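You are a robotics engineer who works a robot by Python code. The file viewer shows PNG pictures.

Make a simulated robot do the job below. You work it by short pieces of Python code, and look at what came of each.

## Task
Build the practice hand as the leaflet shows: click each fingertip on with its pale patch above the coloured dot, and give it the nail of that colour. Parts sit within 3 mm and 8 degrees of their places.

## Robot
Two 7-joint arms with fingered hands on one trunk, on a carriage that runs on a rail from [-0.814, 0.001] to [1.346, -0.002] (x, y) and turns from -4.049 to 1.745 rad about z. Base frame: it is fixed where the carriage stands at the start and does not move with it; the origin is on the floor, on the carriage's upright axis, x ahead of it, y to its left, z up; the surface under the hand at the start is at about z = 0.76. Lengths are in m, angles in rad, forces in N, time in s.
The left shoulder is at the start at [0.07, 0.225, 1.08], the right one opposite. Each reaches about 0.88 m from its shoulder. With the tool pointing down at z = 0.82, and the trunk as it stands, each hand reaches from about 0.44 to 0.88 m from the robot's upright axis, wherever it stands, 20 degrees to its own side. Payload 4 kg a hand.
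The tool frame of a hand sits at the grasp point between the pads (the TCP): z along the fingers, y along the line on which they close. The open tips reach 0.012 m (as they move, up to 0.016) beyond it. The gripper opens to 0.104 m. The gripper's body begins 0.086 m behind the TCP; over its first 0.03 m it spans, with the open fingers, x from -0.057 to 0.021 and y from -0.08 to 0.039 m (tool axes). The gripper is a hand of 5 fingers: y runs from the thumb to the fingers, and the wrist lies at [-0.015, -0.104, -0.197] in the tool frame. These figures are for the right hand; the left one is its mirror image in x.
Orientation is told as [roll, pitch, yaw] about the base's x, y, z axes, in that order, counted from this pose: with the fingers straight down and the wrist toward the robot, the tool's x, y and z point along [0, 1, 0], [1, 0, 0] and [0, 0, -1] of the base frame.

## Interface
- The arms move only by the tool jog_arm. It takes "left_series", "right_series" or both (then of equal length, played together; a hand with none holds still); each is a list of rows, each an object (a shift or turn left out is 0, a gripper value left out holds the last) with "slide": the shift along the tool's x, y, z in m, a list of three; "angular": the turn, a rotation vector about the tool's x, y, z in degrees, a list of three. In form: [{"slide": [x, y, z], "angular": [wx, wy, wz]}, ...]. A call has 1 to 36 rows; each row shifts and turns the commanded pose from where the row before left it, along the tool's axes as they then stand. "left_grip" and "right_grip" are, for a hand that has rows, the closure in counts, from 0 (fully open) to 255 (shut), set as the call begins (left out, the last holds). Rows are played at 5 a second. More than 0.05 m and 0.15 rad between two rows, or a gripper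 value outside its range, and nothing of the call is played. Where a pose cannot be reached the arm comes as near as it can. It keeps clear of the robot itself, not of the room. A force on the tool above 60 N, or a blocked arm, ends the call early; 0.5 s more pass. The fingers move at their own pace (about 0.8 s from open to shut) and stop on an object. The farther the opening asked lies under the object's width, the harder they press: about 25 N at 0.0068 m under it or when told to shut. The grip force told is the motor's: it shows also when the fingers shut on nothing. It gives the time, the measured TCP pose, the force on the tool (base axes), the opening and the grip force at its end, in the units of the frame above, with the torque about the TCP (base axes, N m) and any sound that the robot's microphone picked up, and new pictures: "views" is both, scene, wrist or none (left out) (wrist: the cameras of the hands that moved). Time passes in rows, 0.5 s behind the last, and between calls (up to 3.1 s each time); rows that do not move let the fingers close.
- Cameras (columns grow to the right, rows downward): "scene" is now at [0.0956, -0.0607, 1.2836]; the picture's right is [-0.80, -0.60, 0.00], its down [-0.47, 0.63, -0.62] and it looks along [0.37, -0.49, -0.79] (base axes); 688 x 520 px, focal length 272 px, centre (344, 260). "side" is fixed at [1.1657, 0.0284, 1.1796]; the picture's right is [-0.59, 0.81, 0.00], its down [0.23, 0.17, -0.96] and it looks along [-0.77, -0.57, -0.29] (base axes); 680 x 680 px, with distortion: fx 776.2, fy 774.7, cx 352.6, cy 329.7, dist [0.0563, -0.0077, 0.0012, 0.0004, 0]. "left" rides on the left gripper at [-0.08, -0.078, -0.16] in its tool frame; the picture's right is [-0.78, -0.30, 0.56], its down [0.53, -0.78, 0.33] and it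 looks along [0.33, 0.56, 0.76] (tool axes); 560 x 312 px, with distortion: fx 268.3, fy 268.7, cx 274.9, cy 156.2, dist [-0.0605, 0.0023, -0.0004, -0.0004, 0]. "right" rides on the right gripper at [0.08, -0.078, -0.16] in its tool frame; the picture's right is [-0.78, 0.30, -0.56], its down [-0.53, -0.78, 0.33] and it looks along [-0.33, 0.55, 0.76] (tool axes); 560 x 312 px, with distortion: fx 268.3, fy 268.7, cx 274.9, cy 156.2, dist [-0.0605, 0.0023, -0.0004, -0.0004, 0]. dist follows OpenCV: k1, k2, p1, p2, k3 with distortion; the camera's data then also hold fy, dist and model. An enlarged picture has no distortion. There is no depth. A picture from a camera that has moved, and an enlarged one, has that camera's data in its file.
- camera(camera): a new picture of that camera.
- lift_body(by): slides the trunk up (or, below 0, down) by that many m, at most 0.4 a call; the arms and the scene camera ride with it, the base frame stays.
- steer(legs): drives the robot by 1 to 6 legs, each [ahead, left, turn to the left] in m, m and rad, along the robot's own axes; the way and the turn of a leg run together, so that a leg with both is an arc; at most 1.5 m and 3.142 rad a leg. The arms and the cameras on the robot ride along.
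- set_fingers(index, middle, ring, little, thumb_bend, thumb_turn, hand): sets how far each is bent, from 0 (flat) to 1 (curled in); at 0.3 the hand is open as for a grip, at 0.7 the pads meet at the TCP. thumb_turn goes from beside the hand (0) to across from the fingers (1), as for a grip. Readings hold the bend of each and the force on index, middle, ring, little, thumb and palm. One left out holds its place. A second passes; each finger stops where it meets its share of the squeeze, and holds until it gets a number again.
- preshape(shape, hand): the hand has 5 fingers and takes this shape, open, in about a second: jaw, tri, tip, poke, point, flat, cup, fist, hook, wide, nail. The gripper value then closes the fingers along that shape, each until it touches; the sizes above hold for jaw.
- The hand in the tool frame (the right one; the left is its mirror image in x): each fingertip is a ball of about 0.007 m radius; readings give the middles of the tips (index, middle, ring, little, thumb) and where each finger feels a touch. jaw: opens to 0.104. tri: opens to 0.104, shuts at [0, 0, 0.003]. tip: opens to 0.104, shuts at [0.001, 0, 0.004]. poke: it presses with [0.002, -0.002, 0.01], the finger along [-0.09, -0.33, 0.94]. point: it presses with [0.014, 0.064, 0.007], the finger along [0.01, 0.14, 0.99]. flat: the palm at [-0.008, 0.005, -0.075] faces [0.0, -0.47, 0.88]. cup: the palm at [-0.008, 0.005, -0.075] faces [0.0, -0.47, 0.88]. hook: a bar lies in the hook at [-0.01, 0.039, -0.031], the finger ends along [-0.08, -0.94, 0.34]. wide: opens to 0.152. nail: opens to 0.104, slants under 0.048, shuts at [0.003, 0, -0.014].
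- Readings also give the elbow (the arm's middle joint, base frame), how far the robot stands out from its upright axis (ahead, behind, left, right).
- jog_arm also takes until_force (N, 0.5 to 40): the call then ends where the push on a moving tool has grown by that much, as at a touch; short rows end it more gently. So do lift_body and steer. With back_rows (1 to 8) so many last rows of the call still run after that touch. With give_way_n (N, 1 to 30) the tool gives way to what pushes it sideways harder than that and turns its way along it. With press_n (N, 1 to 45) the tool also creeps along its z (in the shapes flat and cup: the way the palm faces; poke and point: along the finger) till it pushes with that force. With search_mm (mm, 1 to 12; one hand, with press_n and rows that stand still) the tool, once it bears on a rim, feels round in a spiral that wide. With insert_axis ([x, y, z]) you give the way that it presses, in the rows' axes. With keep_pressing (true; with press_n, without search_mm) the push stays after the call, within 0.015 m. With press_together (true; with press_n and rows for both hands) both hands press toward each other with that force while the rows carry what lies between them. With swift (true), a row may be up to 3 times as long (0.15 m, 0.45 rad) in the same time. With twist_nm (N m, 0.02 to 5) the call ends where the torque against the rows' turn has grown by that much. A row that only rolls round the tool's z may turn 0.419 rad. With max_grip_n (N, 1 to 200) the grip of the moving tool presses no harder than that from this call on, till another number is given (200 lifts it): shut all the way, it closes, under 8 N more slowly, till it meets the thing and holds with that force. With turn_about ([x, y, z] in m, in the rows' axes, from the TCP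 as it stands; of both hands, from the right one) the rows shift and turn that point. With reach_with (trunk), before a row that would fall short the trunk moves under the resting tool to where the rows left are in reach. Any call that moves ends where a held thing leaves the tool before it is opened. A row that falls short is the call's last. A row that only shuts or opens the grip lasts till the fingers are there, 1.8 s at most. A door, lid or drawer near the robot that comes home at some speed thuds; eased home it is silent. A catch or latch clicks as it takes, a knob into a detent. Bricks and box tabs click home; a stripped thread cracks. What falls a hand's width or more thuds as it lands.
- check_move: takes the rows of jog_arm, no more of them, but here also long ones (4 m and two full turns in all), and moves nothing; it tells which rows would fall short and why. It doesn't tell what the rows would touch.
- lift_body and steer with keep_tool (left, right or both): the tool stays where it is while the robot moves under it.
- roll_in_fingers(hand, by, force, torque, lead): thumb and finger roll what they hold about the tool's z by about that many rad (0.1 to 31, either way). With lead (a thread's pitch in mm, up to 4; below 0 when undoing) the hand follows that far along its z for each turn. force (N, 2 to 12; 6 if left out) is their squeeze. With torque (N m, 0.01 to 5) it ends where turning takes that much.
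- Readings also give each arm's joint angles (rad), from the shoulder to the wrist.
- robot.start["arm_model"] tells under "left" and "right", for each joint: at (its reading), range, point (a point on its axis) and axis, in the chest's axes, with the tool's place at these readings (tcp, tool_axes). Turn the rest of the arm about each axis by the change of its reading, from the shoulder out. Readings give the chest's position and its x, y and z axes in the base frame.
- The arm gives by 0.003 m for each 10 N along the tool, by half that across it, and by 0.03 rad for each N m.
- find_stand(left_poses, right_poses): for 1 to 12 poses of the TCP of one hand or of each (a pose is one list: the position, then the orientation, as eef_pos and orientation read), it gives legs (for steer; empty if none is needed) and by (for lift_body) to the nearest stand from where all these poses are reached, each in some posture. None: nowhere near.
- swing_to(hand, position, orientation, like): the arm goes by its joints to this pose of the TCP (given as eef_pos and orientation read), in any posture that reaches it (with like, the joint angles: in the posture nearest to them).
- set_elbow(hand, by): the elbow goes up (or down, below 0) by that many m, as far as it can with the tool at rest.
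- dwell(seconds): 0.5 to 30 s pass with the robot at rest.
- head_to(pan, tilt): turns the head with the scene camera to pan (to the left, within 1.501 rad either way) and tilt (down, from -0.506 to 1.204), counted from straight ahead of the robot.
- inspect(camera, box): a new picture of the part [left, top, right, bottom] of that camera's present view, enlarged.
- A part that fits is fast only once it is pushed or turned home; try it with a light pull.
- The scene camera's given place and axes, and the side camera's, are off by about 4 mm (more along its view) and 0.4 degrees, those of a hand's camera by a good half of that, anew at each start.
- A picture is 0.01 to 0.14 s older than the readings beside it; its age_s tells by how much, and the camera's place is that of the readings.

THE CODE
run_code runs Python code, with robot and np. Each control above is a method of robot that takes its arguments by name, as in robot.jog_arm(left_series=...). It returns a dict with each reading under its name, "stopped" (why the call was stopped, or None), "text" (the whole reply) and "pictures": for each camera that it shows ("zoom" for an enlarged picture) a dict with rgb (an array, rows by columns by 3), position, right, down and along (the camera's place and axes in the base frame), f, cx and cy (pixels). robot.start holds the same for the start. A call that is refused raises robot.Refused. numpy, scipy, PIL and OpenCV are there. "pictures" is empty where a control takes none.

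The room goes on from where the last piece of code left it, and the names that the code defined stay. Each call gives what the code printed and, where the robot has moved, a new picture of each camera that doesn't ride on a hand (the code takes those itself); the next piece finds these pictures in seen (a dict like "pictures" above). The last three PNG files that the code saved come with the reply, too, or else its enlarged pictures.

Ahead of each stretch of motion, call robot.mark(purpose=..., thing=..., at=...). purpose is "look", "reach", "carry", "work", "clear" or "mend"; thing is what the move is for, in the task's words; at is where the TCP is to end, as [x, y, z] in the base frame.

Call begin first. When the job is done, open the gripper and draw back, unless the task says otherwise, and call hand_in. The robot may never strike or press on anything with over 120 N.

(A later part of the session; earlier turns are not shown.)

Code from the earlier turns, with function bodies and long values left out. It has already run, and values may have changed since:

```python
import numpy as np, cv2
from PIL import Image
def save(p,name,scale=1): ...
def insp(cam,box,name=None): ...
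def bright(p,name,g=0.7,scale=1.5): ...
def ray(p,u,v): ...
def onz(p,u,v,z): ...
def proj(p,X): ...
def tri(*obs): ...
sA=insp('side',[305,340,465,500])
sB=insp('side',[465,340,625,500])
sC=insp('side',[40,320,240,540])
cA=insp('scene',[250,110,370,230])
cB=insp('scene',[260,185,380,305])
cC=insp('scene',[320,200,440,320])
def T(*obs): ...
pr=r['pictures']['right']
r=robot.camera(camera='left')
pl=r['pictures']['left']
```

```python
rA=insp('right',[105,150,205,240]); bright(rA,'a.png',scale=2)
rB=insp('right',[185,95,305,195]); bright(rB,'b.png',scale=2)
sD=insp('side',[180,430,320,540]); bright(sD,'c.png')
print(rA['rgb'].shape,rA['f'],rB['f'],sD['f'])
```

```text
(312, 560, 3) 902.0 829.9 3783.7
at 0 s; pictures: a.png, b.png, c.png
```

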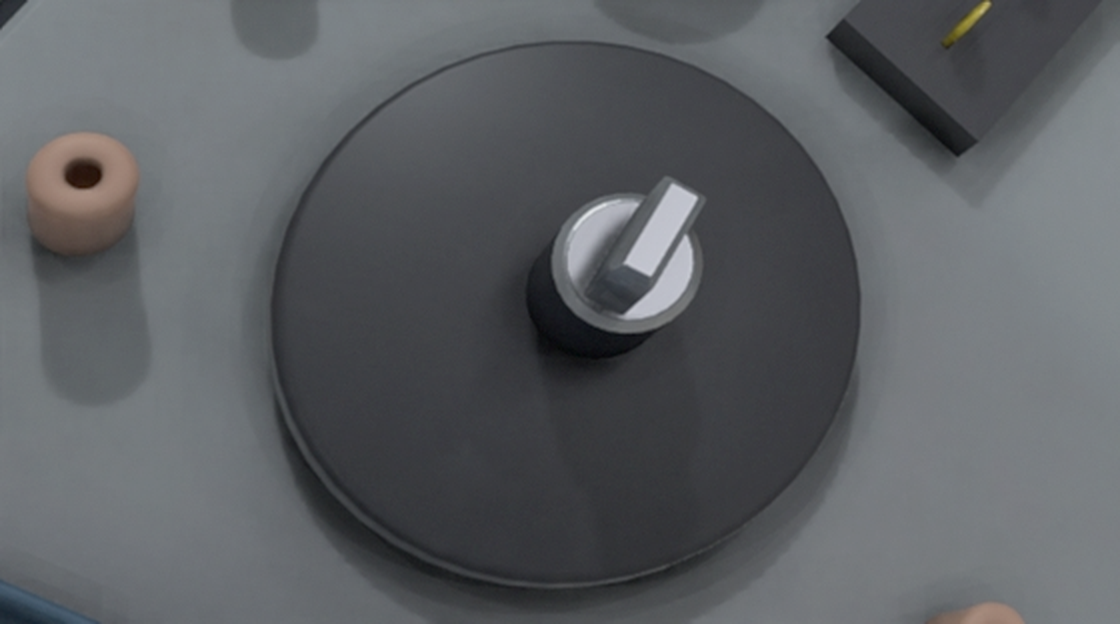

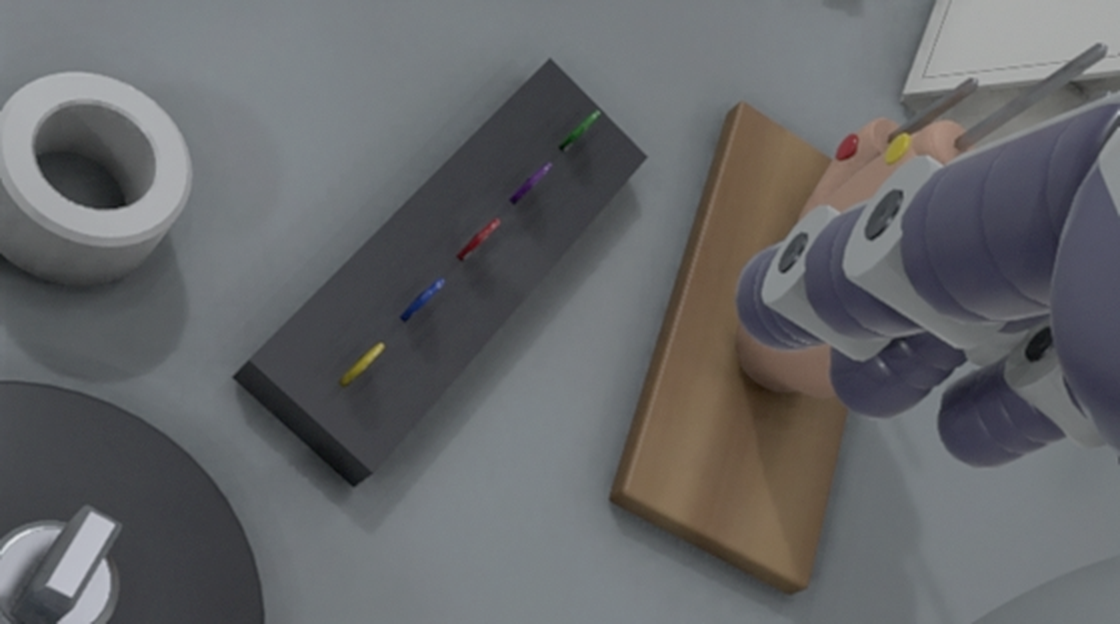

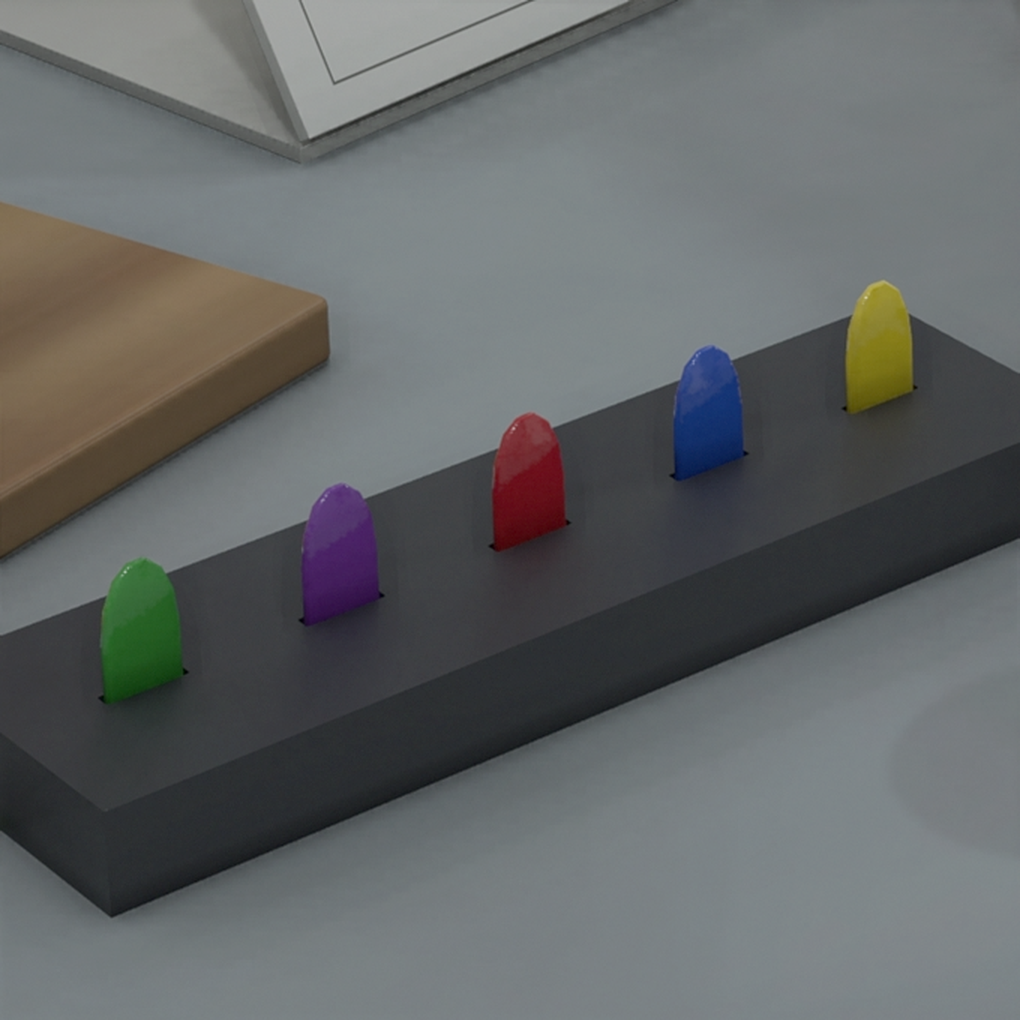

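```python
np.set_printoptions(precision=4,suppress=True,linewidth=160)
def Z(p,u,v,z,s=1.5): return onz(p,u/s,v/s,z)
q=[Z(rA,u,v,0.8417,2) for u,v in [(671,182),(698,197),(651,277),(623,263)]]
print('tenon top',np.array(q),np.mean(q,0))
d=(q[0]+q[1]-q[2]-q[3])/2; print(np.degrees(np.arctan2(d[1],d[0])),np.linalg.norm(d),np.linalg.norm(q[0]-q[1]))
print('long2 from right',Z(rA,84,174,0.7967,2))
print('cuff from right',Z(rB,94,153,0.7949,2))
print('holder',[Z(rB,u,v,0.778,2) for u,v in [(550,58),(648,156),(372,473),(249,362)]])
print('board',[Z(rB,u,v,0.773,2) for u,v in [(742,101),(622,494),(808,586)]])
# heights from side cam along vertical lines
def zat(p,u,v,xy,s=1.5):
    o,d=ray(p,u/s,v/s); t=((np.array(xy)-o[:2])@d[:2])/(d[:2]@d[:2]); return o+d*t
def dist(p,X): return (np.array(X)-p['position'])@p['along']
S=np.array([0.4569,-0.4361,0.81])
mm=dist(sA,S)/sA['f']/1.5*1000; print('mm/px',mm,'post dia',(638-467)*mm,'disc',(904-197)*mm)
print('post top',zat(sA,553,496,S[:2]),'post bottom',zat(sA,551,644,S[:2]))
mm=dist(sA,[0.5751,-0.3859,0.795])/sA['f']/1.5*1000; print('cuff out',(571-238)*mm,'in',(513-297)*mm,(506-302)*mm)
mm=dist(sA,[0.4969,-0.3308,0.78])/sA['f']/1.5*1000; print('short dia',(993-891)*mm,'hole',(962-922)*mm,zat(sA,939,992,[0.4969,-0.3308]))
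mm=dist(sA,[0.4251,-0.5568,0.78])/sA['f']/1.5*1000; print('long dia',(192-102)*mm,zat(sA,148,522,[0.4251,-0.5568]))
mm=dist(sC,[0.72,-0.606,0.9])/sC['f']/1.5*1000; print('rod',(356-332)*mm)
for n,a,b in [('tip1',(634,328),(838,259)),('tip2',(654,217),(1010,276))]: print(n,T((sA,*a),(cB,*b)))
print('tip3',T((sB,549,455),(cC,311,567)))
print('tip4',Z(sB,605,192,0.796),'tip5',Z(sB,868,225,0.791),'short5',Z(sB,298,124,0.7899))
for n,a,b in [('green',(141,558),(281,407)),('purple',(340,484),(318,437)),('red',(530,412),(358,468)),('blue',(710,346),(398,501)),('yellow',(881,281),(440,536))]:
    print(n,T((sD,*a),(cA,*b)))
print('holder corner',T((sD,108,808),(cA,220,445)),T((sD,112,916),(cA,226,472)))
print('leaflet corner',T((sD,308,139),(cA,712,450)))
```

```text
tenon top [[ 0.4654 -0.4309  0.8417]
 [ 0.4655 -0.4372  0.8417]
 [ 0.4454 -0.4376  0.8417]
 [ 0.4452 -0.4314  0.8417]] [ 0.4554 -0.4343  0.8417]
1.3100645962081985 0.020172261428541435 0.0063921978689512335
long2 from right [ 0.4236 -0.3364  0.7967]
cuff from right [ 0.5742 -0.3835  0.7949]
holder [array([ 0.719 , -0.4863,  0.778 ]), array([ 0.709 , -0.5346,  0.778 ]), array([ 0.5427, -0.4988,  0.778 ]), array([ 0.5527, -0.4511,  0.778 ])]
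board [array([ 0.7648, -0.561 ,  0.773 ]), array([ 0.5864, -0.5777,  0.773 ]), array([ 0.5959, -0.656 ,  0.773 ])]
mm/px 0.18518772222053964 post dia 31.66710049971228 disc 130.92771960992152
post top [ 0.457  -0.4363  0.8129] post bottom [ 0.457  -0.4362  0.7829]
cuff out 53.927042024289044 in 34.97970293467397 33.036386104969864
short dia 17.204815942336232 hole 6.7469866440534245 [ 0.4967 -0.3305  0.7628]
long dia 18.515217904842668 [ 0.4252 -0.557   0.7649]
rod 5.213843079606329
tip1 (array([ 0.3402, -0.4938,  0.7963]), array([0.0008, 0.0008]))
tip2 (array([ 0.282 , -0.5257,  0.7968]), array([0.0006, 0.0006]))
tip3 (array([ 0.2751, -0.315 ,  0.7905]), array([0.0012, 0.0012]))
tip4 [ 0.1369 -0.3589  0.796 ] tip5 [ 0.1091 -0.3077  0.791 ] short5 [ 0.1185 -0.4428  0.7899]
green (array([ 0.6957, -0.5072,  0.7977]), array([0.0007, 0.0007]))
purple (array([ 0.6646, -0.5004,  0.798 ]), array([0.0004, 0.0004]))
red (array([ 0.633 , -0.494 ,  0.7983]), array([0.0002, 0.0002]))
blue (array([ 0.602 , -0.4871,  0.7984]), array([0., 0.]))
yellow (array([ 0.5706, -0.4804,  0.7984]), array([0.0002, 0.0002]))
holder corner (array([ 0.7214, -0.487 ,  0.7781]), array([0.0012, 0.0012])) (array([ 0.7222, -0.4868,  0.7624]), array([0.0011, 0.0011]))
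leaflet corner (array([ 0.5406, -0.6344,  0.7682]), array([0.0009, 0.0009]))
at 0 s; pictures: none, as the robot has not moved
```

```python
from scipy.spatial.transform import Rotation as Rot, Slerp
from scipy.optimize import least_squares
R0=np.array([[0,1,0],[1,0,0],[0,0,-1.]]).T
def o2R(o): return Rot.from_euler('xyz',o).as_matrix()@R0
def R2o(R): return Rot.from_matrix(R@R0.T).as_euler('xyz')
def rv(v): return Rot.from_rotvec(v).as_matrix()
def Rt(yaw,lean=0,tilt=0):
    "yaw deg about z; lean deg about tool y; tilt deg about tool x"
    return rv([0,0,np.radians(yaw)])@R0@rv([0,np.radians(lean),0])@rv([np.radians(tilt),0,0])
AM=robot.start['arm_model']
def rod(a,t):
    K=np.array([[0,-a[2],a[1]],[a[2],0,-a[0]],[-a[1],a[0],0]]); return np.eye(3)+np.sin(t)*K+(1-np.cos(t))*K@K
def fk(h,q,full=False):
    m=AM[h];R=np.eye(3);t=np.zeros(3);pts=[];axs=[]
    for i in range(7):
        a=np.array(m['axis'][i]);a=a/np.linalg.norm(a);p=np.array(m['point'][i])
        pts.append(R@p+t);axs.append(R@a)
        Ri=rod(a,q[i]-m['at'][i]); t=t+R@(p-Ri@p); R=R@Ri
    P=R@np.array(m['tcp'])+t; RR=R@np.array(m['tool_axes']).T
    return (P,RR,np.array(pts),np.array(axs)) if full else (P,RR)
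def ik(h,P,R,q0,it=60):
    rg=np.array(AM[h]['range']);q=np.array(q0,float);mid=rg.mean(1);half=(rg[:,1]-rg[:,0])/2
    for k in range(it):
        p,r,pts,axs=fk(h,q,True)
        e=np.r_[P-p,0.3*Rot.from_matrix(R@r.T).as_rotvec()]
        J=np.vstack([np.cross(axs,p-pts).T,0.3*axs.T])
        Ji=J.T@np.linalg.inv(J@J.T+1e-4*np.eye(6))
        u=(q-mid)/half
        dq=Ji@e+(np.eye(7)-Ji@J)@(-0.25*u**5)*(k<it-10)
        dq*=min(1,0.4/np.abs(dq).max()) if np.abs(dq).max()>0 else 1
        q=np.clip(q+dq,rg[:,0],rg[:,1])
    return q,np.linalg.norm(e),np.min(np.minimum(q-rg[:,0],rg[:,1]-q))
def ikw(h,P,R,x,hd,zc,q0=None):
    Rc=rv([0,0,np.radians(hd)]); c=np.array([x,0,zc])
    q0=AM[h]['at'] if q0 is None else q0
    q,e,m=ik(h,Rc.T@(np.array(P)-c),Rc.T@R,q0)
    pts=fk(h,q,True)[2]
    return q,e,m,Rc@pts[3]+c,pts
print(Rt(-90),Rt(-90,60),Rt(-90,-60))
PO={'cuff':('right',[0.575,-0.385,0.785],Rt(-45)),
'cuffpl':('right',[0.456,-0.435,0.80],Rt(-45)),
'palm':('right',[0.675,-0.61,0.835],Rt(-85,55)),
'palmpl':('right',[0.456,-0.435,0.875],Rt(-89,55)),
'long1':('right',[0.425,-0.557,0.79],Rt(-70)),
'long3':('right',[0.376,-0.32,0.79],Rt(-70)),
'long4':('right',[0.2226,-0.318,0.79],Rt(-70)),
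'short5':('right',[0.1185,-0.443,0.785],Rt(-70)),
'short3':('right',[0.263,-0.49,0.785],Rt(-70)),
'rodtop':('right',[0.45,-0.435,1.03],Rt(-89)),
'rodbot':('right',[0.42,-0.435,0.92],Rt(-89)),
'nail':('right',[0.696,-0.507,0.79],Rt(-102)),
}
for x,hd,zc in [(0,0,1.081),(0,-30,1.081),(-0.1,-30,1.15),(0.1,-45,1.15),(0.2,-45,1.2),(0.3,-60,1.2),(0.45,-90,1.2)]:
    print(x,hd,zc,' '.join('%s:%s'%(n,('%.2f'%r[2] if r[1]<0.003 else 'X')) for n,(h,P,R) in PO.items() for r in [ikw(h,P,R,x,hd,zc)]))
```

```text
[[ 1.  0.  0.]
 [ 0. -1.  0.]
 [ 0.  0. -1.]] [[ 0.5    0.     0.866]
 [ 0.    -1.     0.   ]
 [ 0.866  0.    -0.5  ]] [[ 0.5    0.    -0.866]
 [ 0.    -1.    -0.   ]
 [-0.866  0.    -0.5  ]]
0 0 1.081 cuff:0.46 cuffpl:0.35 palm:0.89 palmpl:0.06 long1:0.52 long3:0.05 long4:X short5:X short3:0.01 rodtop:0.25 rodbot:0.35 nail:X
0 -30 1.081 cuff:X cuffpl:X palm:X palmpl:0.43 long1:X long3:X long4:0.00 short5:X short3:0.29 rodtop:X rodbot:X nail:X
-0.1 -30 1.15 cuff:X cuffpl:X palm:X palmpl:0.49 long1:X long3:X long4:0.01 short5:0.20 short3:0.33 rodtop:X rodbot:X nail:X
0.1 -45 1.15 cuff:X cuffpl:X palm:X palmpl:0.41 long1:X long3:X long4:0.01 short5:X short3:0.32 rodtop:X rodbot:X nail:X
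0.2 -45 1.2 cuff:0.57 cuffpl:0.49 palm:0.56 palmpl:0.26 long1:0.55 long3:0.25 long4:X short5:0.06 short3:0.24 rodtop:X rodbot:X nail:X
0.3 -60 1.2 cuff:0.59 cuffpl:0.42 palm:0.55 palmpl:0.23 long1:0.62 long3:0.15 long4:X short5:0.15 short3:0.26 rodtop:X rodbot:X nail:X
0.45 -90 1.2 cuff:0.60 cuffpl:0.52 palm:X palmpl:0.37 long1:0.79 long3:0.13 long4:0.08 short5:0.50 short3:0.52 rodtop:X rodbot:X nail:X
at 0 s; pictures: none, as the robot has not moved
```

```python
def ik(h,P,R,q0):
    rg=np.array(AM[h]['range']);mid=rg.mean(1);half=(rg[:,1]-rg[:,0])/2
    def f(q):
        p,r=fk(h,q); u=(q-mid)/half
        return np.r_[p-P,0.3*Rot.from_matrix(r@R.T).as_rotvec(),0.004*u**4]
    def jac(q):
        p,r,pts,axs=fk(h,q,True); u=(q-mid)/half
        return np.vstack([np.cross(axs,p-pts).T,0.3*axs.T,np.diag(0.016*u**3/half)])
    s=least_squares(f,np.clip(q0,rg[:,0]+1e-3,rg[:,1]-1e-3),jac,bounds=(rg[:,0],rg[:,1]),max_nfev=60)
    q=s.x
    return q,np.linalg.norm(s.fun[:6]),np.min(np.minimum(q-rg[:,0],rg[:,1]-q))
for x,hd,zc in [(0,0,1.081),(0,0,1.25),(0,-30,1.081),(0,-30,1.25),(-0.1,-30,1.25),(0.1,-45,1.25),(0.2,-45,1.25),(0.3,-60,1.25),(0.45,-90,1.25),(0.45,-90,1.35)]:
    print(x,hd,zc,' '.join('%s:%s'%(n,('%.2f'%r[2] if r[1]<0.002 else 'X')) for n,(h,P,R) in PO.items() for r in [ikw(h,P,R,x,hd,zc)]))
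def pose(P,R): return [float(v) for v in np.r_[P,R2o(R)]]
r=robot.find_stand(right_poses=[pose(P,R) for n,(h,P,R) in PO.items()]); print(r['text'])
for n,(h,P,R) in PO.items():
    r=robot.find_stand(right_poses=[pose(P,R)]); print(n,r['text'].replace('\n',' | '))
```

```text
0 0 1.081 cuff:0.60 cuffpl:0.35 palm:0.86 palmpl:0.06 long1:0.54 long3:0.10 long4:X short5:X short3:0.01 rodtop:0.28 rodbot:0.37 nail:X
0 0 1.25 cuff:0.68 cuffpl:0.63 palm:0.75 palmpl:0.42 long1:0.64 long3:0.39 long4:0.13 short5:0.18 short3:0.36 rodtop:0.16 rodbot:0.26 nail:X
0 -30 1.081 cuff:0.65 cuffpl:0.64 palm:0.56 palmpl:0.43 long1:0.58 long3:0.37 long4:0.00 short5:X short3:0.29 rodtop:X rodbot:0.37 nail:X
0 -30 1.25 cuff:0.51 cuffpl:0.78 palm:X palmpl:0.57 long1:0.67 long3:0.37 long4:0.35 short5:0.25 short3:0.58 rodtop:0.39 rodbot:0.38 nail:X
-0.1 -30 1.25 cuff:X cuffpl:0.63 palm:X palmpl:0.50 long1:0.62 long3:0.44 long4:0.39 short5:0.43 short3:0.55 rodtop:0.40 rodbot:0.43 nail:X
0.1 -45 1.25 cuff:0.45 cuffpl:0.76 palm:X palmpl:0.60 long1:0.72 long3:0.31 long4:0.26 short5:0.23 short3:0.53 rodtop:0.42 rodbot:0.38 nail:X
0.2 -45 1.25 cuff:0.71 cuffpl:0.59 palm:0.56 palmpl:0.39 long1:0.68 long3:0.38 long4:0.11 short5:0.20 short3:0.36 rodtop:0.39 rodbot:0.30 nail:X
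0.3 -60 1.25 cuff:0.68 cuffpl:0.53 palm:0.55 palmpl:0.36 long1:0.76 long3:0.28 long4:0.09 short5:0.29 short3:0.39 rodtop:X rodbot:0.31 nail:X
0.45 -90 1.25 cuff:0.60 cuffpl:0.63 palm:0.37 palmpl:0.49 long1:0.80 long3:0.27 long4:0.22 short5:0.62 short3:0.64 rodtop:0.31 rodbot:0.34 nail:X
0.45 -90 1.35 cuff:0.55 cuffpl:0.80 palm:X palmpl:0.79 long1:0.70 long3:0.58 long4:0.54 short5:0.91 short3:0.93 rodtop:0.38 rodbot:0.49 nail:X
legs: [[0.1517, -0.0003, 0.0]]
by: 0.2
cuff legs: [] | by: 0.0
cuffpl legs: [] | by: 0.0
palm legs: [] | by: -0.1
palmpl legs: [] | by: 0.0
long1 legs: [] | by: 0.0
long3 legs: [] | by: 0.0
long4 legs: [] | by: 0.2
short5 legs: [] | by: 0.2
short3 legs: [] | by: 0.0
rodtop legs: [] | by: 0.0
rodbot legs: [] | by: 0.0
nail legs: [[0.15, -0.0003, 0.0]] | by: 0.0
at 0 s; pictures: scene, side
```

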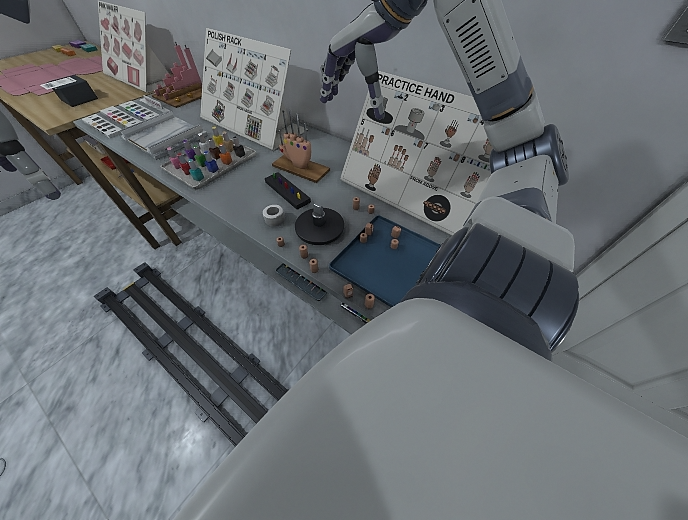

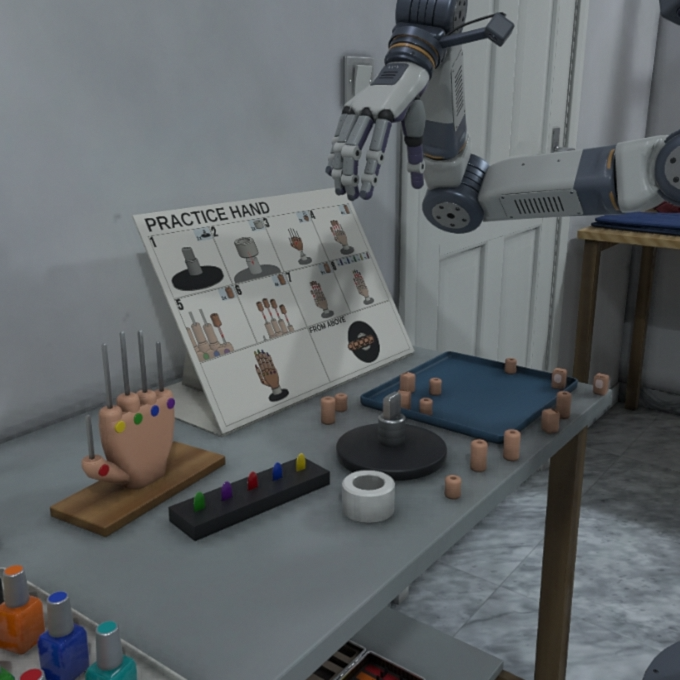

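```python
robot.mark(purpose='reach',thing='cuff',at=[0.575,-0.385,0.785])
r=robot.preshape(shape='tri',hand='right'); last=r
print(r['text'])
p=insp('side',[300,0,520,220]); bright(p,'a.png')
sF=insp('side',[0,0,680,680]); cF=insp('scene',[0,0,688,520])
print('leaflet TL',tri((sF,134,215),(cF,375,71)),'side f',sF['f'])
```

```text
time: 0.9
left_eef_pos: [0.6175, -0.0598, 1.0651]
left_orientation: [-0.001, 0.0, 0.0]
left_contact_force: [0.2, 0.6, 0.1]
left_wrist_torque: [0.01, -0.01, -0.02]
left_gripper_width: 0.1034
left_gripper_force: 0.1
left_shape: jaw
left_bend: [0.3, 0.3, 0.3, 0.3, 0.3, 0.97]
left_finger forces: [0.1, 0.1, 0.0, 0.1, 0.1, 0.0]
left_fingertips: [[-0.0061, 0.0576, 0.0033], [0.0111, 0.0584, 0.0041], [0.028, 0.0603, 0.0001], [0.0437, 0.0576, -0.0189], [0.0005, -0.0588, 0.0025]]
left_joint angles: [1.581, -0.005, -0.981, 1.297, 0.766, -1.847, 0.984]
left_elbow: [0.409, 0.2082, 1.0922]
right_eef_pos: [0.3952, -0.4825, 1.0704]
right_orientation: [-0.005, -0.001, -0.001]
right_contact_force: [0.1, 0.9, -0.3]
right_wrist_torque: [0.01, 0.0, 0.0]
right_gripper_width: 0.1023
right_gripper_force: 0.1
right_shape: tri
right_bend: [0.31, 0.3, 0.92, 0.92, 0.3, 0.97]
right_finger forces: [0.1, 0.0, 0.1, 0.0, 0.0, 0.0]
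right_fingertips: [[0.0078, 0.0573, 0.0029], [-0.0085, 0.0589, 0.0044], [-0.025, -0.0067, -0.0497], [-0.0366, -0.0088, -0.0549], [-0.0001, -0.0591, 0.0032]]
right_joint angles: [0.105, 1.367, 0.731, 1.969, 1.477, -1.806, 0.264]
right_elbow: [0.0924, -0.5596, 1.0257]
trunk travel left (down, up): [-0.575, 0.365]
robot x, y, heading: [-0.0005, 0.0014, 0.005]
stands out: [1.566, 1.034, 0.29, 0.626]
chest position: [0.0001, -0.0003, 1.081]
chest axes: [[1.0, 0.0, 0.0], [0.0, 1.0, 0.0], [0.0, 0.0, 1.0]]
head pan, tilt: [-0.927, 0.906]
leaflet TL (array([ 0.5324, -0.7801,  1.0275]), [np.float64(0.002904270422812274), np.float64(0.002904270422812516)]) side f 782.8
at 1 s; pictures: scene, side, a.png
```

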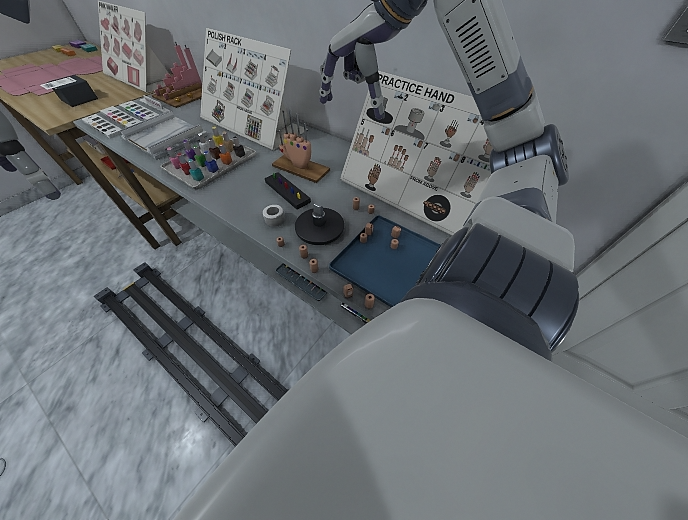

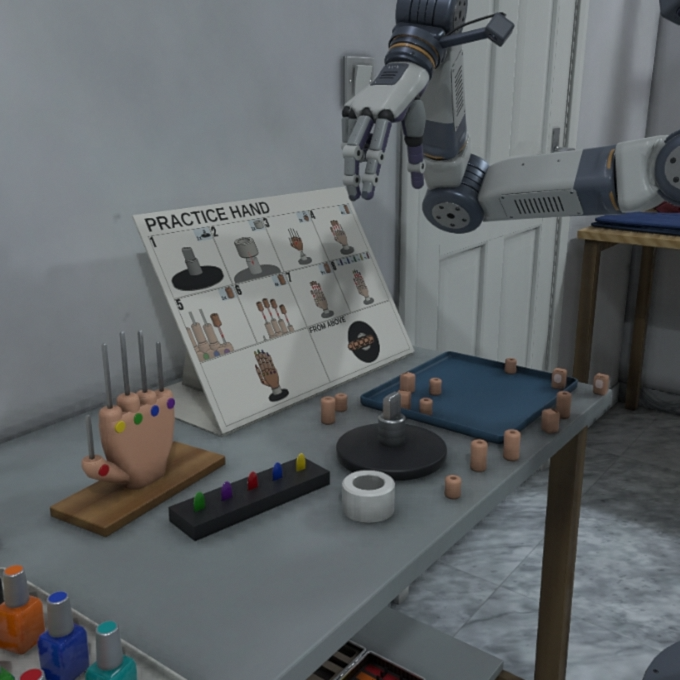

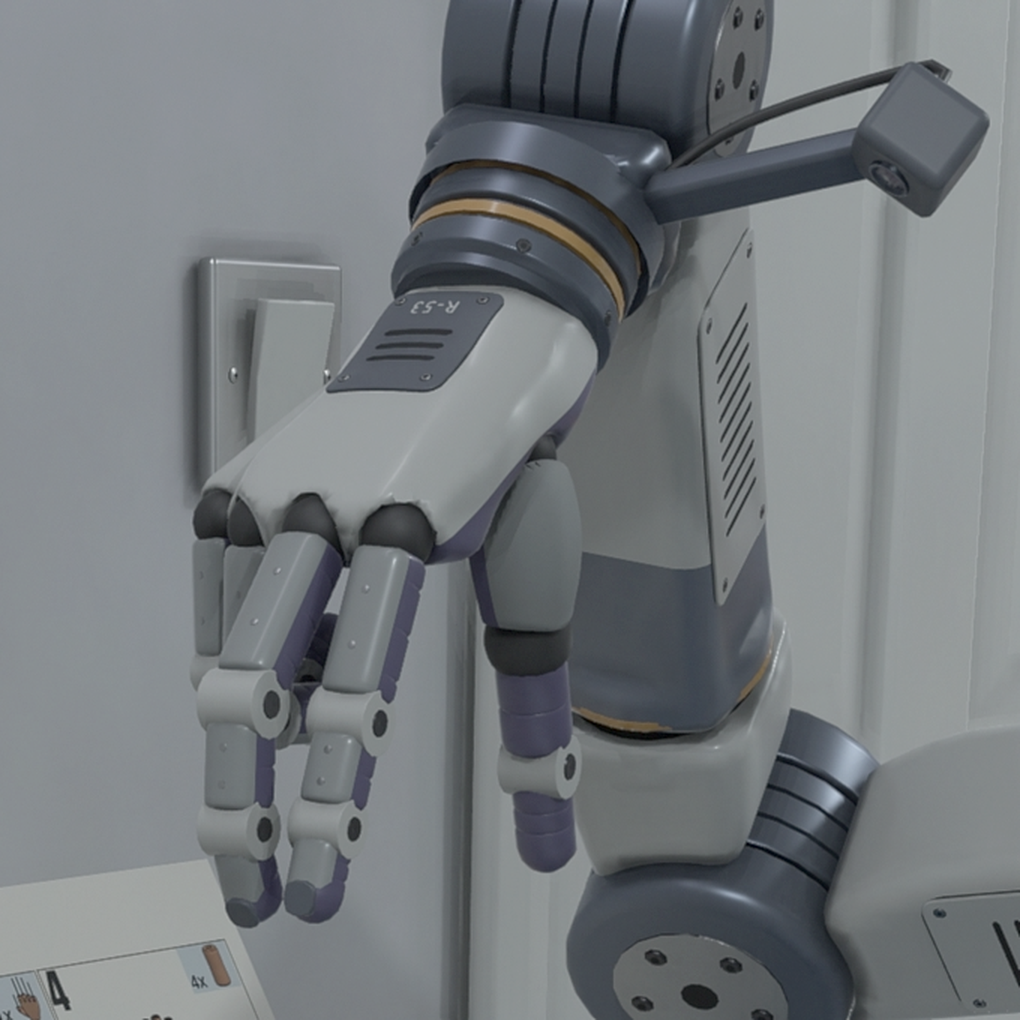

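```python
def cur(h,r=None):
    r=last if r is None else r
    return np.array(r[h+'_eef_pos'],float),o2R(r[h+'_orientation'])
def plan(P0,Rr0,wps,v=0.04,w=0.12,blend=0.04,ease=True):
    "wps: list of (P,R or None). returns list of poses at row times"
    Ps=[np.array(P0,float)];Rs=[Rr0]
    for P,R in wps: Ps.append(np.array(P,float)); Rs.append(Rs[-1] if R is None else R)
    n=len(Ps)-1
    ss=np.linspace(0,n,200*n+1)
    sl=Slerp(np.arange(n+1),Rot.from_matrix(np.array(Rs)))
    PP=np.array([np.interp(ss,np.arange(n+1),np.array(Ps)[:,k]) for k in range(3)]).T
    for i in range(1,n):
        la=np.linalg.norm(Ps[i]-Ps[i-1]);lb=np.linalg.norm(Ps[i+1]-Ps[i])
        if min(la,lb)<1e-6: continue
        b=min(blend,0.45*la,0.45*lb); sa=i-b/la; sb=i+b/lb
        A=Ps[i]+(Ps[i-1]-Ps[i])*b/la; B=Ps[i]+(Ps[i+1]-Ps[i])*b/lb
        m=(ss>=sa)&(ss<=sb); t=np.interp(ss[m],[sa,i,sb],[0,.5,1])[:,None]
        PP[m]=(1-t)**2*A+2*t*(1-t)*Ps[i]+t**2*B
    RR=sl(ss)
    dl=np.linalg.norm(np.diff(PP,axis=0),axis=1)/v; da=(RR[:-1].inv()*RR[1:]).magnitude()/w
    c=np.r_[0,np.cumsum(np.maximum(np.maximum(dl,da),1e-9))]; L=c[-1]
    if ease and L>1.5:
        N=int(np.ceil(L+2.0)); wt=np.minimum(1,np.minimum((np.arange(N)+1)/2.5,(N-np.arange(N))/3.2)); 
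        while L*wt.max()/wt.sum()>1.0: N+=1; wt=np.minimum(1,np.minimum((np.arange(N)+1)/2.5,(N-np.arange(N))/3.2))
    else:
        N=max(1,int(np.ceil(L-1e-6))); wt=np.ones(N)
    cs=np.cumsum(wt)/wt.sum()*L; s=np.clip(np.interp(cs,c,ss),0,n)
    return [(np.array([np.interp(x,ss,PP[:,k]) for k in range(3)]),sl(x).as_matrix()) for x in s]
def torows(P,R,poses):
    rows=[]
    for Pn,Rn in poses:
        rows.append({'slide':[float(x) for x in R.T@(Pn-P)],'angular':[float(x) for x in np.degrees(Rot.from_matrix(R.T@Rn).as_rotvec())]}); P,R=Pn,Rn
    return rows
def show(r,h):
    print('t',r['time'],'stop',r['stopped'],'| pos',r[h+'_eef_pos'],'ori',np.round(np.degrees(r[h+'_orientation']),2),'F',r[h+'_contact_force'],'T',r[h+'_wrist_torque'],'w',r[h+'_gripper_width'],'gf',r[h+'_gripper_force'],'ff',r[h+'_finger forces'],'elb',r[h+'_elbow'],'chest z',r['chest position'][2])
    known=('time','left_','right_','trunk travel','robot x','stands out','chest ','head pan')
    for l in r['text'].split('\n'):
        if l and not l.startswith(known): print('   >>',l)
    ex=[k for k in r if k not in robot.start and k!='pictures']
    for k in ex: print('   +',k,r[k])
def chk(h,wps,**kw):
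    P,R=cur(h); rows=torows(P,R,plan(P,R,wps,**kw)); r=robot.check_move(**{h+'_series':rows}); print(len(rows),'rows:',r['text'].replace('\n',' | ')); return r
def go(h,wps,v=0.04,w=0.12,blend=0.04,ease=True,grip=None,still=0,quiet=False,**kw):
    global last
    P,R=cur(h); rows=torows(P,R,plan(P,R,wps,v,w,blend,ease)) if wps else []
    rows+=[{'slide':[0,0,0],'angular':[0,0,0]}]*still
    a={h+'_series':rows}
    if grip is not None: a[h+'_grip']=int(grip)
    last=robot.jog_arm(**a,**kw)
    if not quiet: show(last,h)
    return last
CUFF=np.array([0.5748,-0.3850,0.795])
chk('right',[(CUFF+[0,0,0.07],Rt(-30))])
go('right',[(CUFF+[0,0,0.07],Rt(-30))],grip=50)
print(last['right_fingertips'],last['right_joint angles'])
r1=insp('right',[0,0,560,312]); bright(r1,'a.png',scale=2); st1=last
```

```text
10 rows: every row is in reach | right fingertips at the last pose, as now bent (base frame): [[0.629, -0.407, 0.862], [0.622, -0.422, 0.861], [0.557, -0.404, 0.915], [0.549, -0.412, 0.92], [0.524, -0.356, 0.863]]
t 3.5 stop None | pos [0.5745, -0.3861, 0.8664] ori [  0.17   0.29 -29.91] F [0.9, -0.2, 0.5] T [-0.02, -0.01, 0.0] w 0.0864 gf 0.1 ff [0.1, 0.1, 0.1, 0.0, 0.1, 0.0] elb [0.2323, -0.4912, 1.2129] chest z 1.0789
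   >> right joints allow a turn about the tool's z of: [1.571, -0.698]
   + right joints allow a turn about the tool's z of [1.571, -0.698]
[[0.0078, 0.0487, 0.0044], [-0.0093, 0.0499, 0.0041], [-0.0257, -0.0084, -0.0542], [-0.0355, -0.0072, -0.0622], [0.0, -0.0504, 0.0024]] [-0.796, 2.217, 0.468, 1.862, 1.157, -0.899, 1.557]
at 3 s; pictures: scene, side, a.png
```

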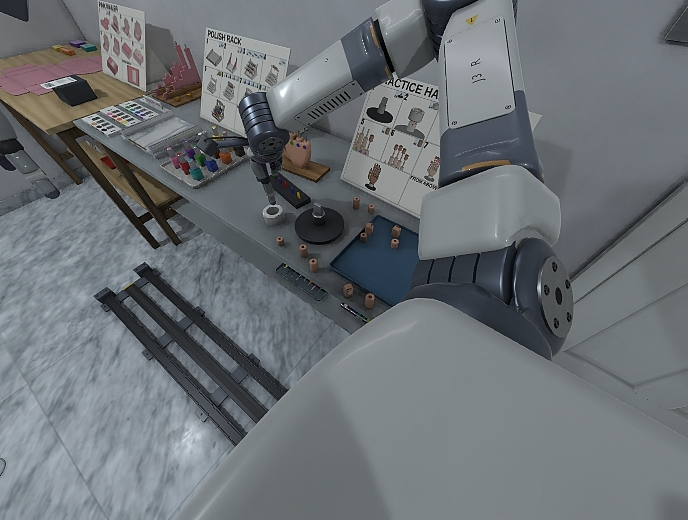

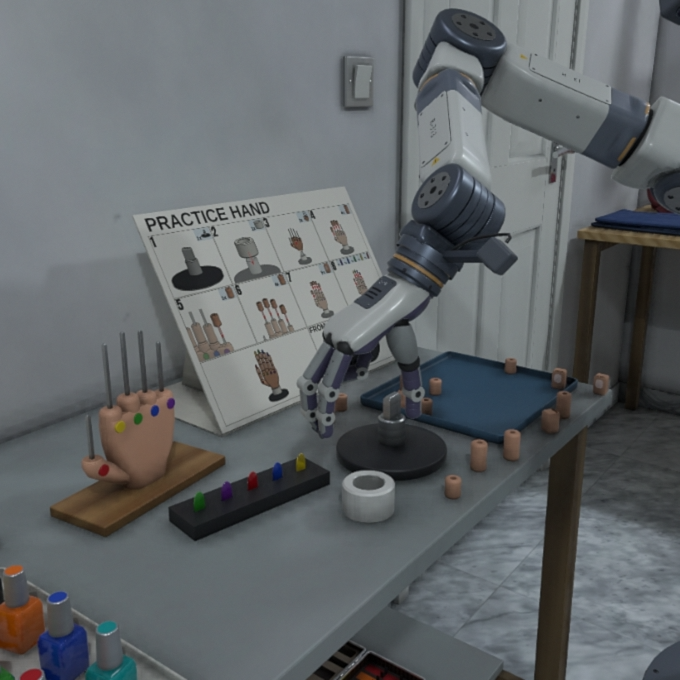

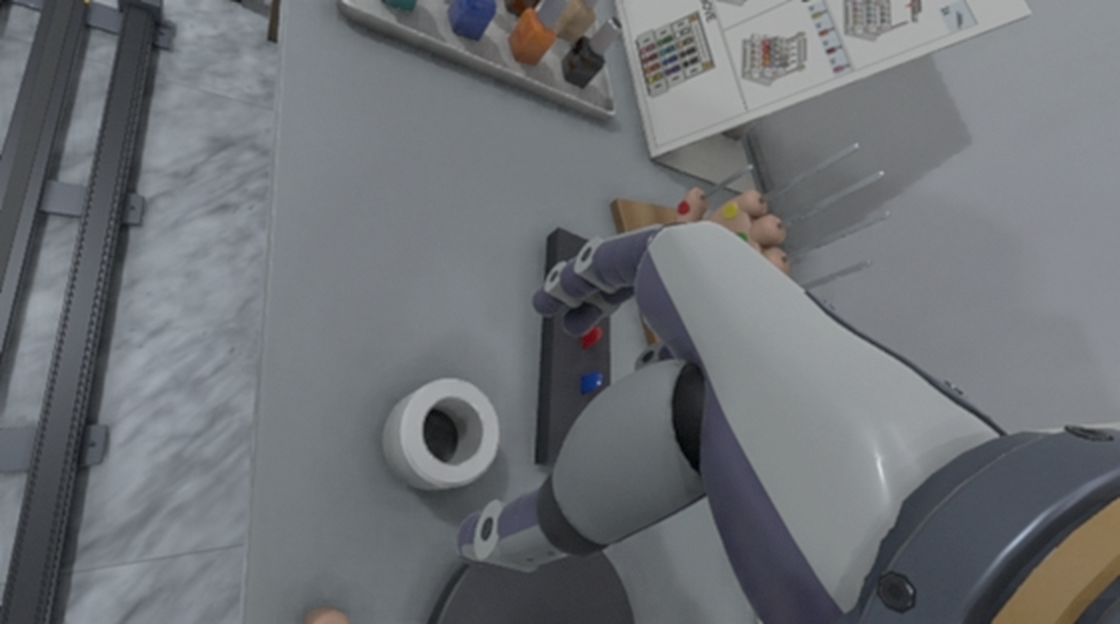

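```python
from scipy.ndimage import map_coordinates, gaussian_filter
FULL={'side':(680,680),'scene':(688,520),'right':(560,312),'left':(560,312)}
def look(cam,X,zoom=6.0):
    "enlarged picture centred on the 3D point X"
    p=robot.camera(camera=cam)['pictures'][cam]
    Xc=np.array(X)-p['position']; x=Xc@p['right']/(Xc@p['along']); y=Xc@p['down']/(Xc@p['along'])
    if 'dist' in p:
        r2=x*x+y*y; k=1+p['dist'][0]*r2+p['dist'][1]*r2*r2; x*=k;y*=k
    u=p['cx']+p['f']*x; v=p['cy']+p['f']*y; W,H=FULL[cam]; w=W/zoom/2; hh=H/zoom/2
    u=np.clip(u,w,W-w); v=np.clip(v,hh,H-hh)
    q=insp(cam,[int(round(u-w)),int(round(v-hh)),int(round(u+w)),int(round(v+hh))]); q['cam']=cam; q['st']={k:x for k,x in last.items() if k not in('pictures','text')}
    return q
def circ(C,r,ax=(0,0,1),n=72):
    ax=np.array(ax,float);ax/=np.linalg.norm(ax);a=np.cross(ax,[0,1,0.01]);a/=np.linalg.norm(a);b=np.cross(ax,a);t=np.linspace(0,2*np.pi,n+1)[:,None]
    return np.array(C)+r*(np.cos(t)*a+np.sin(t)*b)
def draw(p,name,curves=(),pts=(),s=None,g=0.7,ret=False):
    s=s or (2 if p['rgb'].shape[1]==560 else 1.5)
    a=(255*(p['rgb']/255.)**g).astype(np.uint8); a=cv2.resize(a,None,fx=s,fy=s,interpolation=cv2.INTER_CUBIC)
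    for c in curves:
        uv=proj(p,c)*s-0.5
        cv2.polylines(a,[np.round(uv*16).astype(np.int32)],False,(0,255,0),1,cv2.LINE_AA,4)
    for X in pts:
        u,v=proj(p,X)*s-0.5; cv2.drawMarker(a,(int(round(u)),int(round(v))),(255,0,0),cv2.MARKER_CROSS,9,1)
    if ret: return a
    Image.fromarray(a).save(name)
def tips(h,r=None):
    r=last if r is None else r; P,R=cur(h,r); return P+np.array(r[h+'_fingertips'])@R.T
def ball(p,C,r=0.007): return circ(C,r,np.array(C)-p['position'])
w1=look('right',CUFF,3); draw(w1,'a.png',[circ(CUFF,0.0165),circ(CUFF,0.025)]+[ball(w1,t) for t in tips('right')],[CUFF])
s1=look('side',CUFF+[0,0,0.035],4); draw(s1,'b.png',[circ(CUFF,0.0165),circ(CUFF,0.025)]+[ball(s1,t) for t in tips('right')],[CUFF])
w1b=look('right',[0.7,-0.607,0.9],3); draw(w1b,'c.png',[],[[0.7471,-0.6032,0.8731],[0.6713,-0.6105,0.94],[0.6477,-0.6128,0.9213],[0.7423,-0.5924,0.8145],[0.7183,-0.5936,0.8528]])
```

```text
at 3 s; pictures: a.png, b.png, c.png
```

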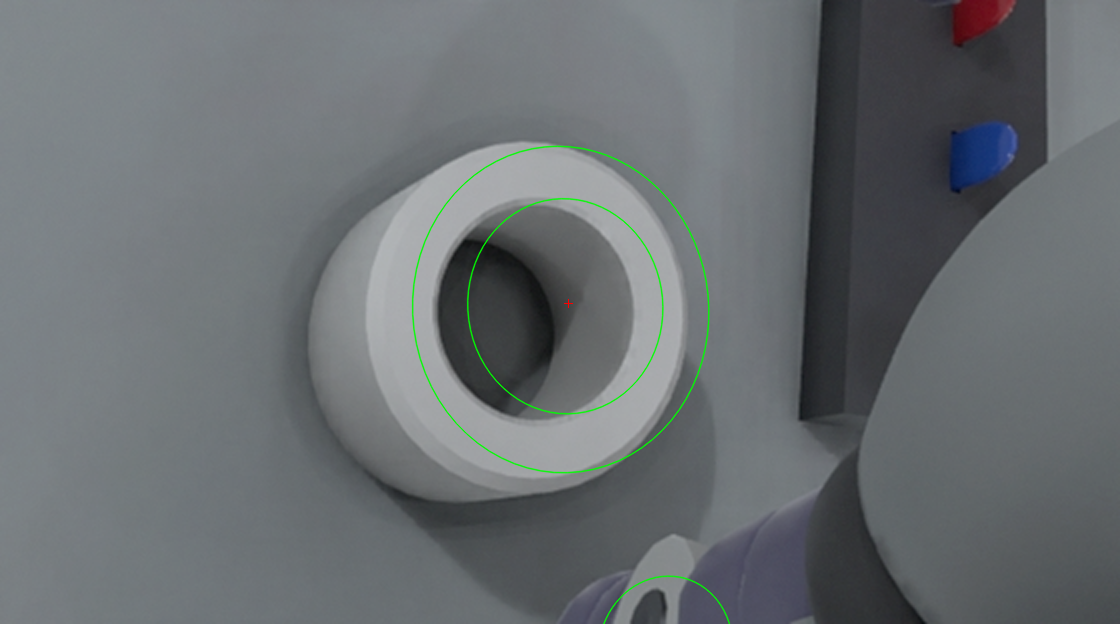

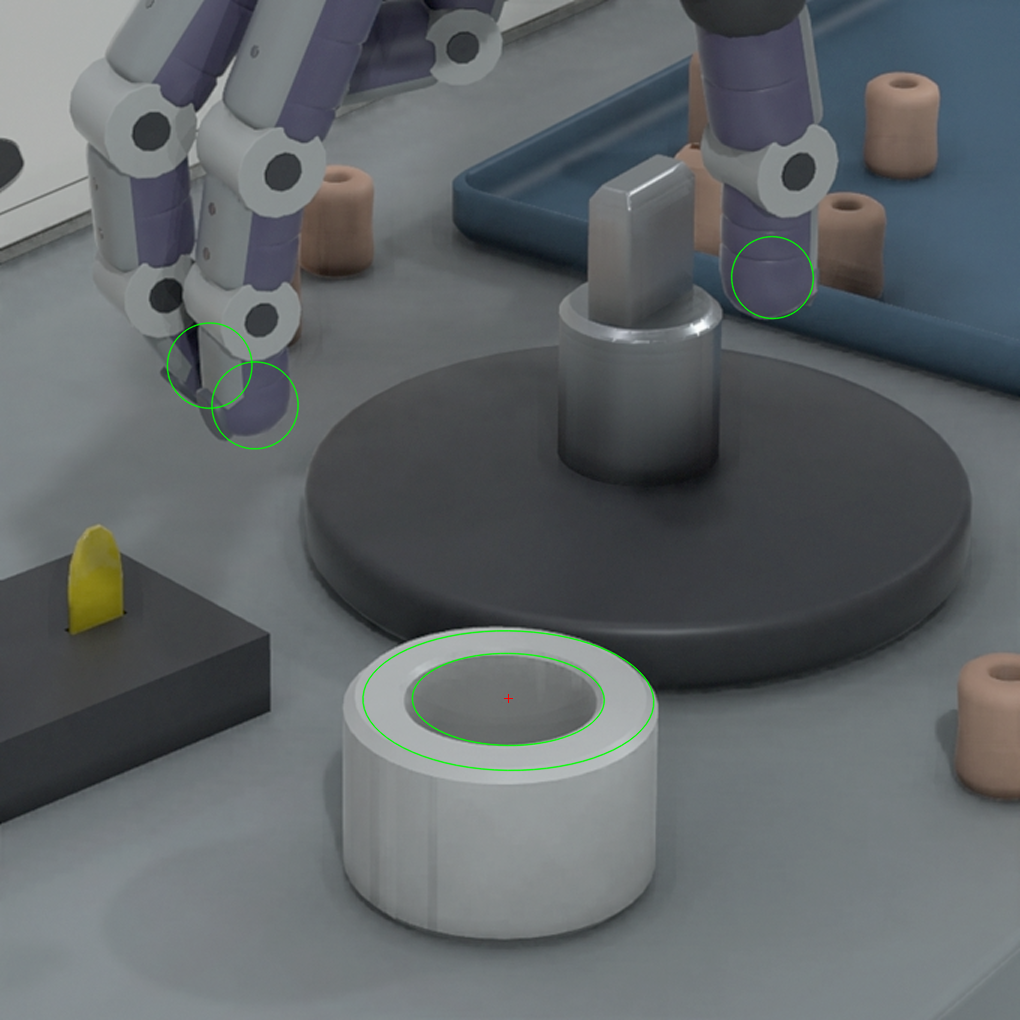

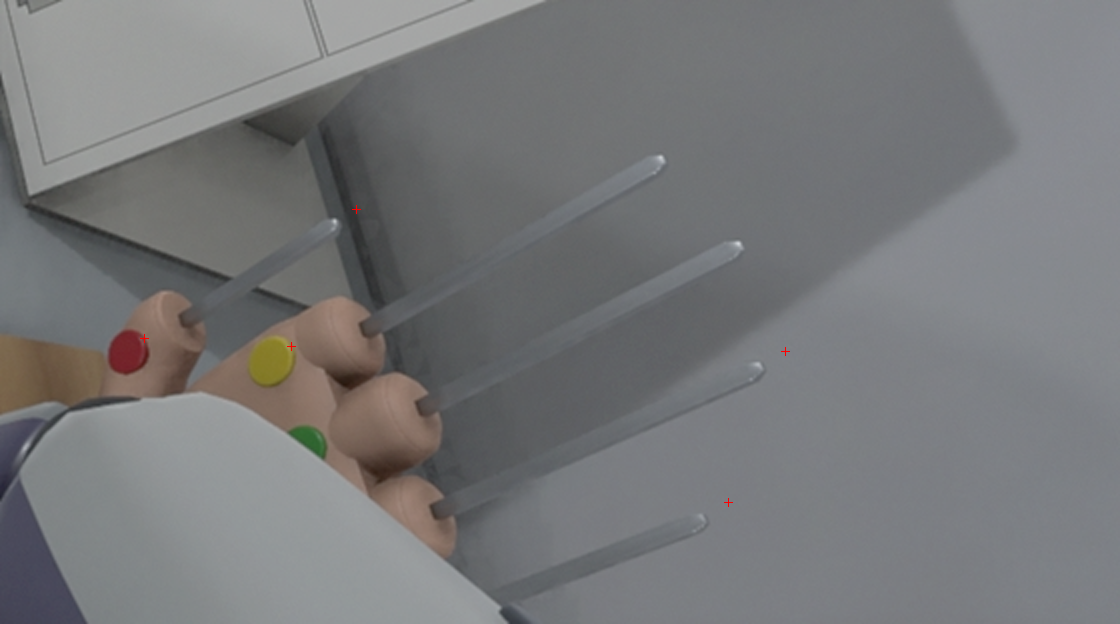

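```python
tp=tips('right')
w2=look('right',tp[0],6); draw(w2,'a.png',[ball(w2,t) for t in tp[[0,1,4]]],tp[[0,1,4]])
w3=look('right',tp[4],6); draw(w3,'b.png',[ball(w3,t) for t in tp[[0,1,4]]],tp[[0,1,4]])
c1=look('scene',tp[4],6); draw(c1,'c.png',[ball(c1,t) for t in tp[[0,1,4]]]+[circ(CUFF,0.0165)],tp[[0,1,4]])
```

```text
at 3 s; pictures: a.png, b.png, c.png
```

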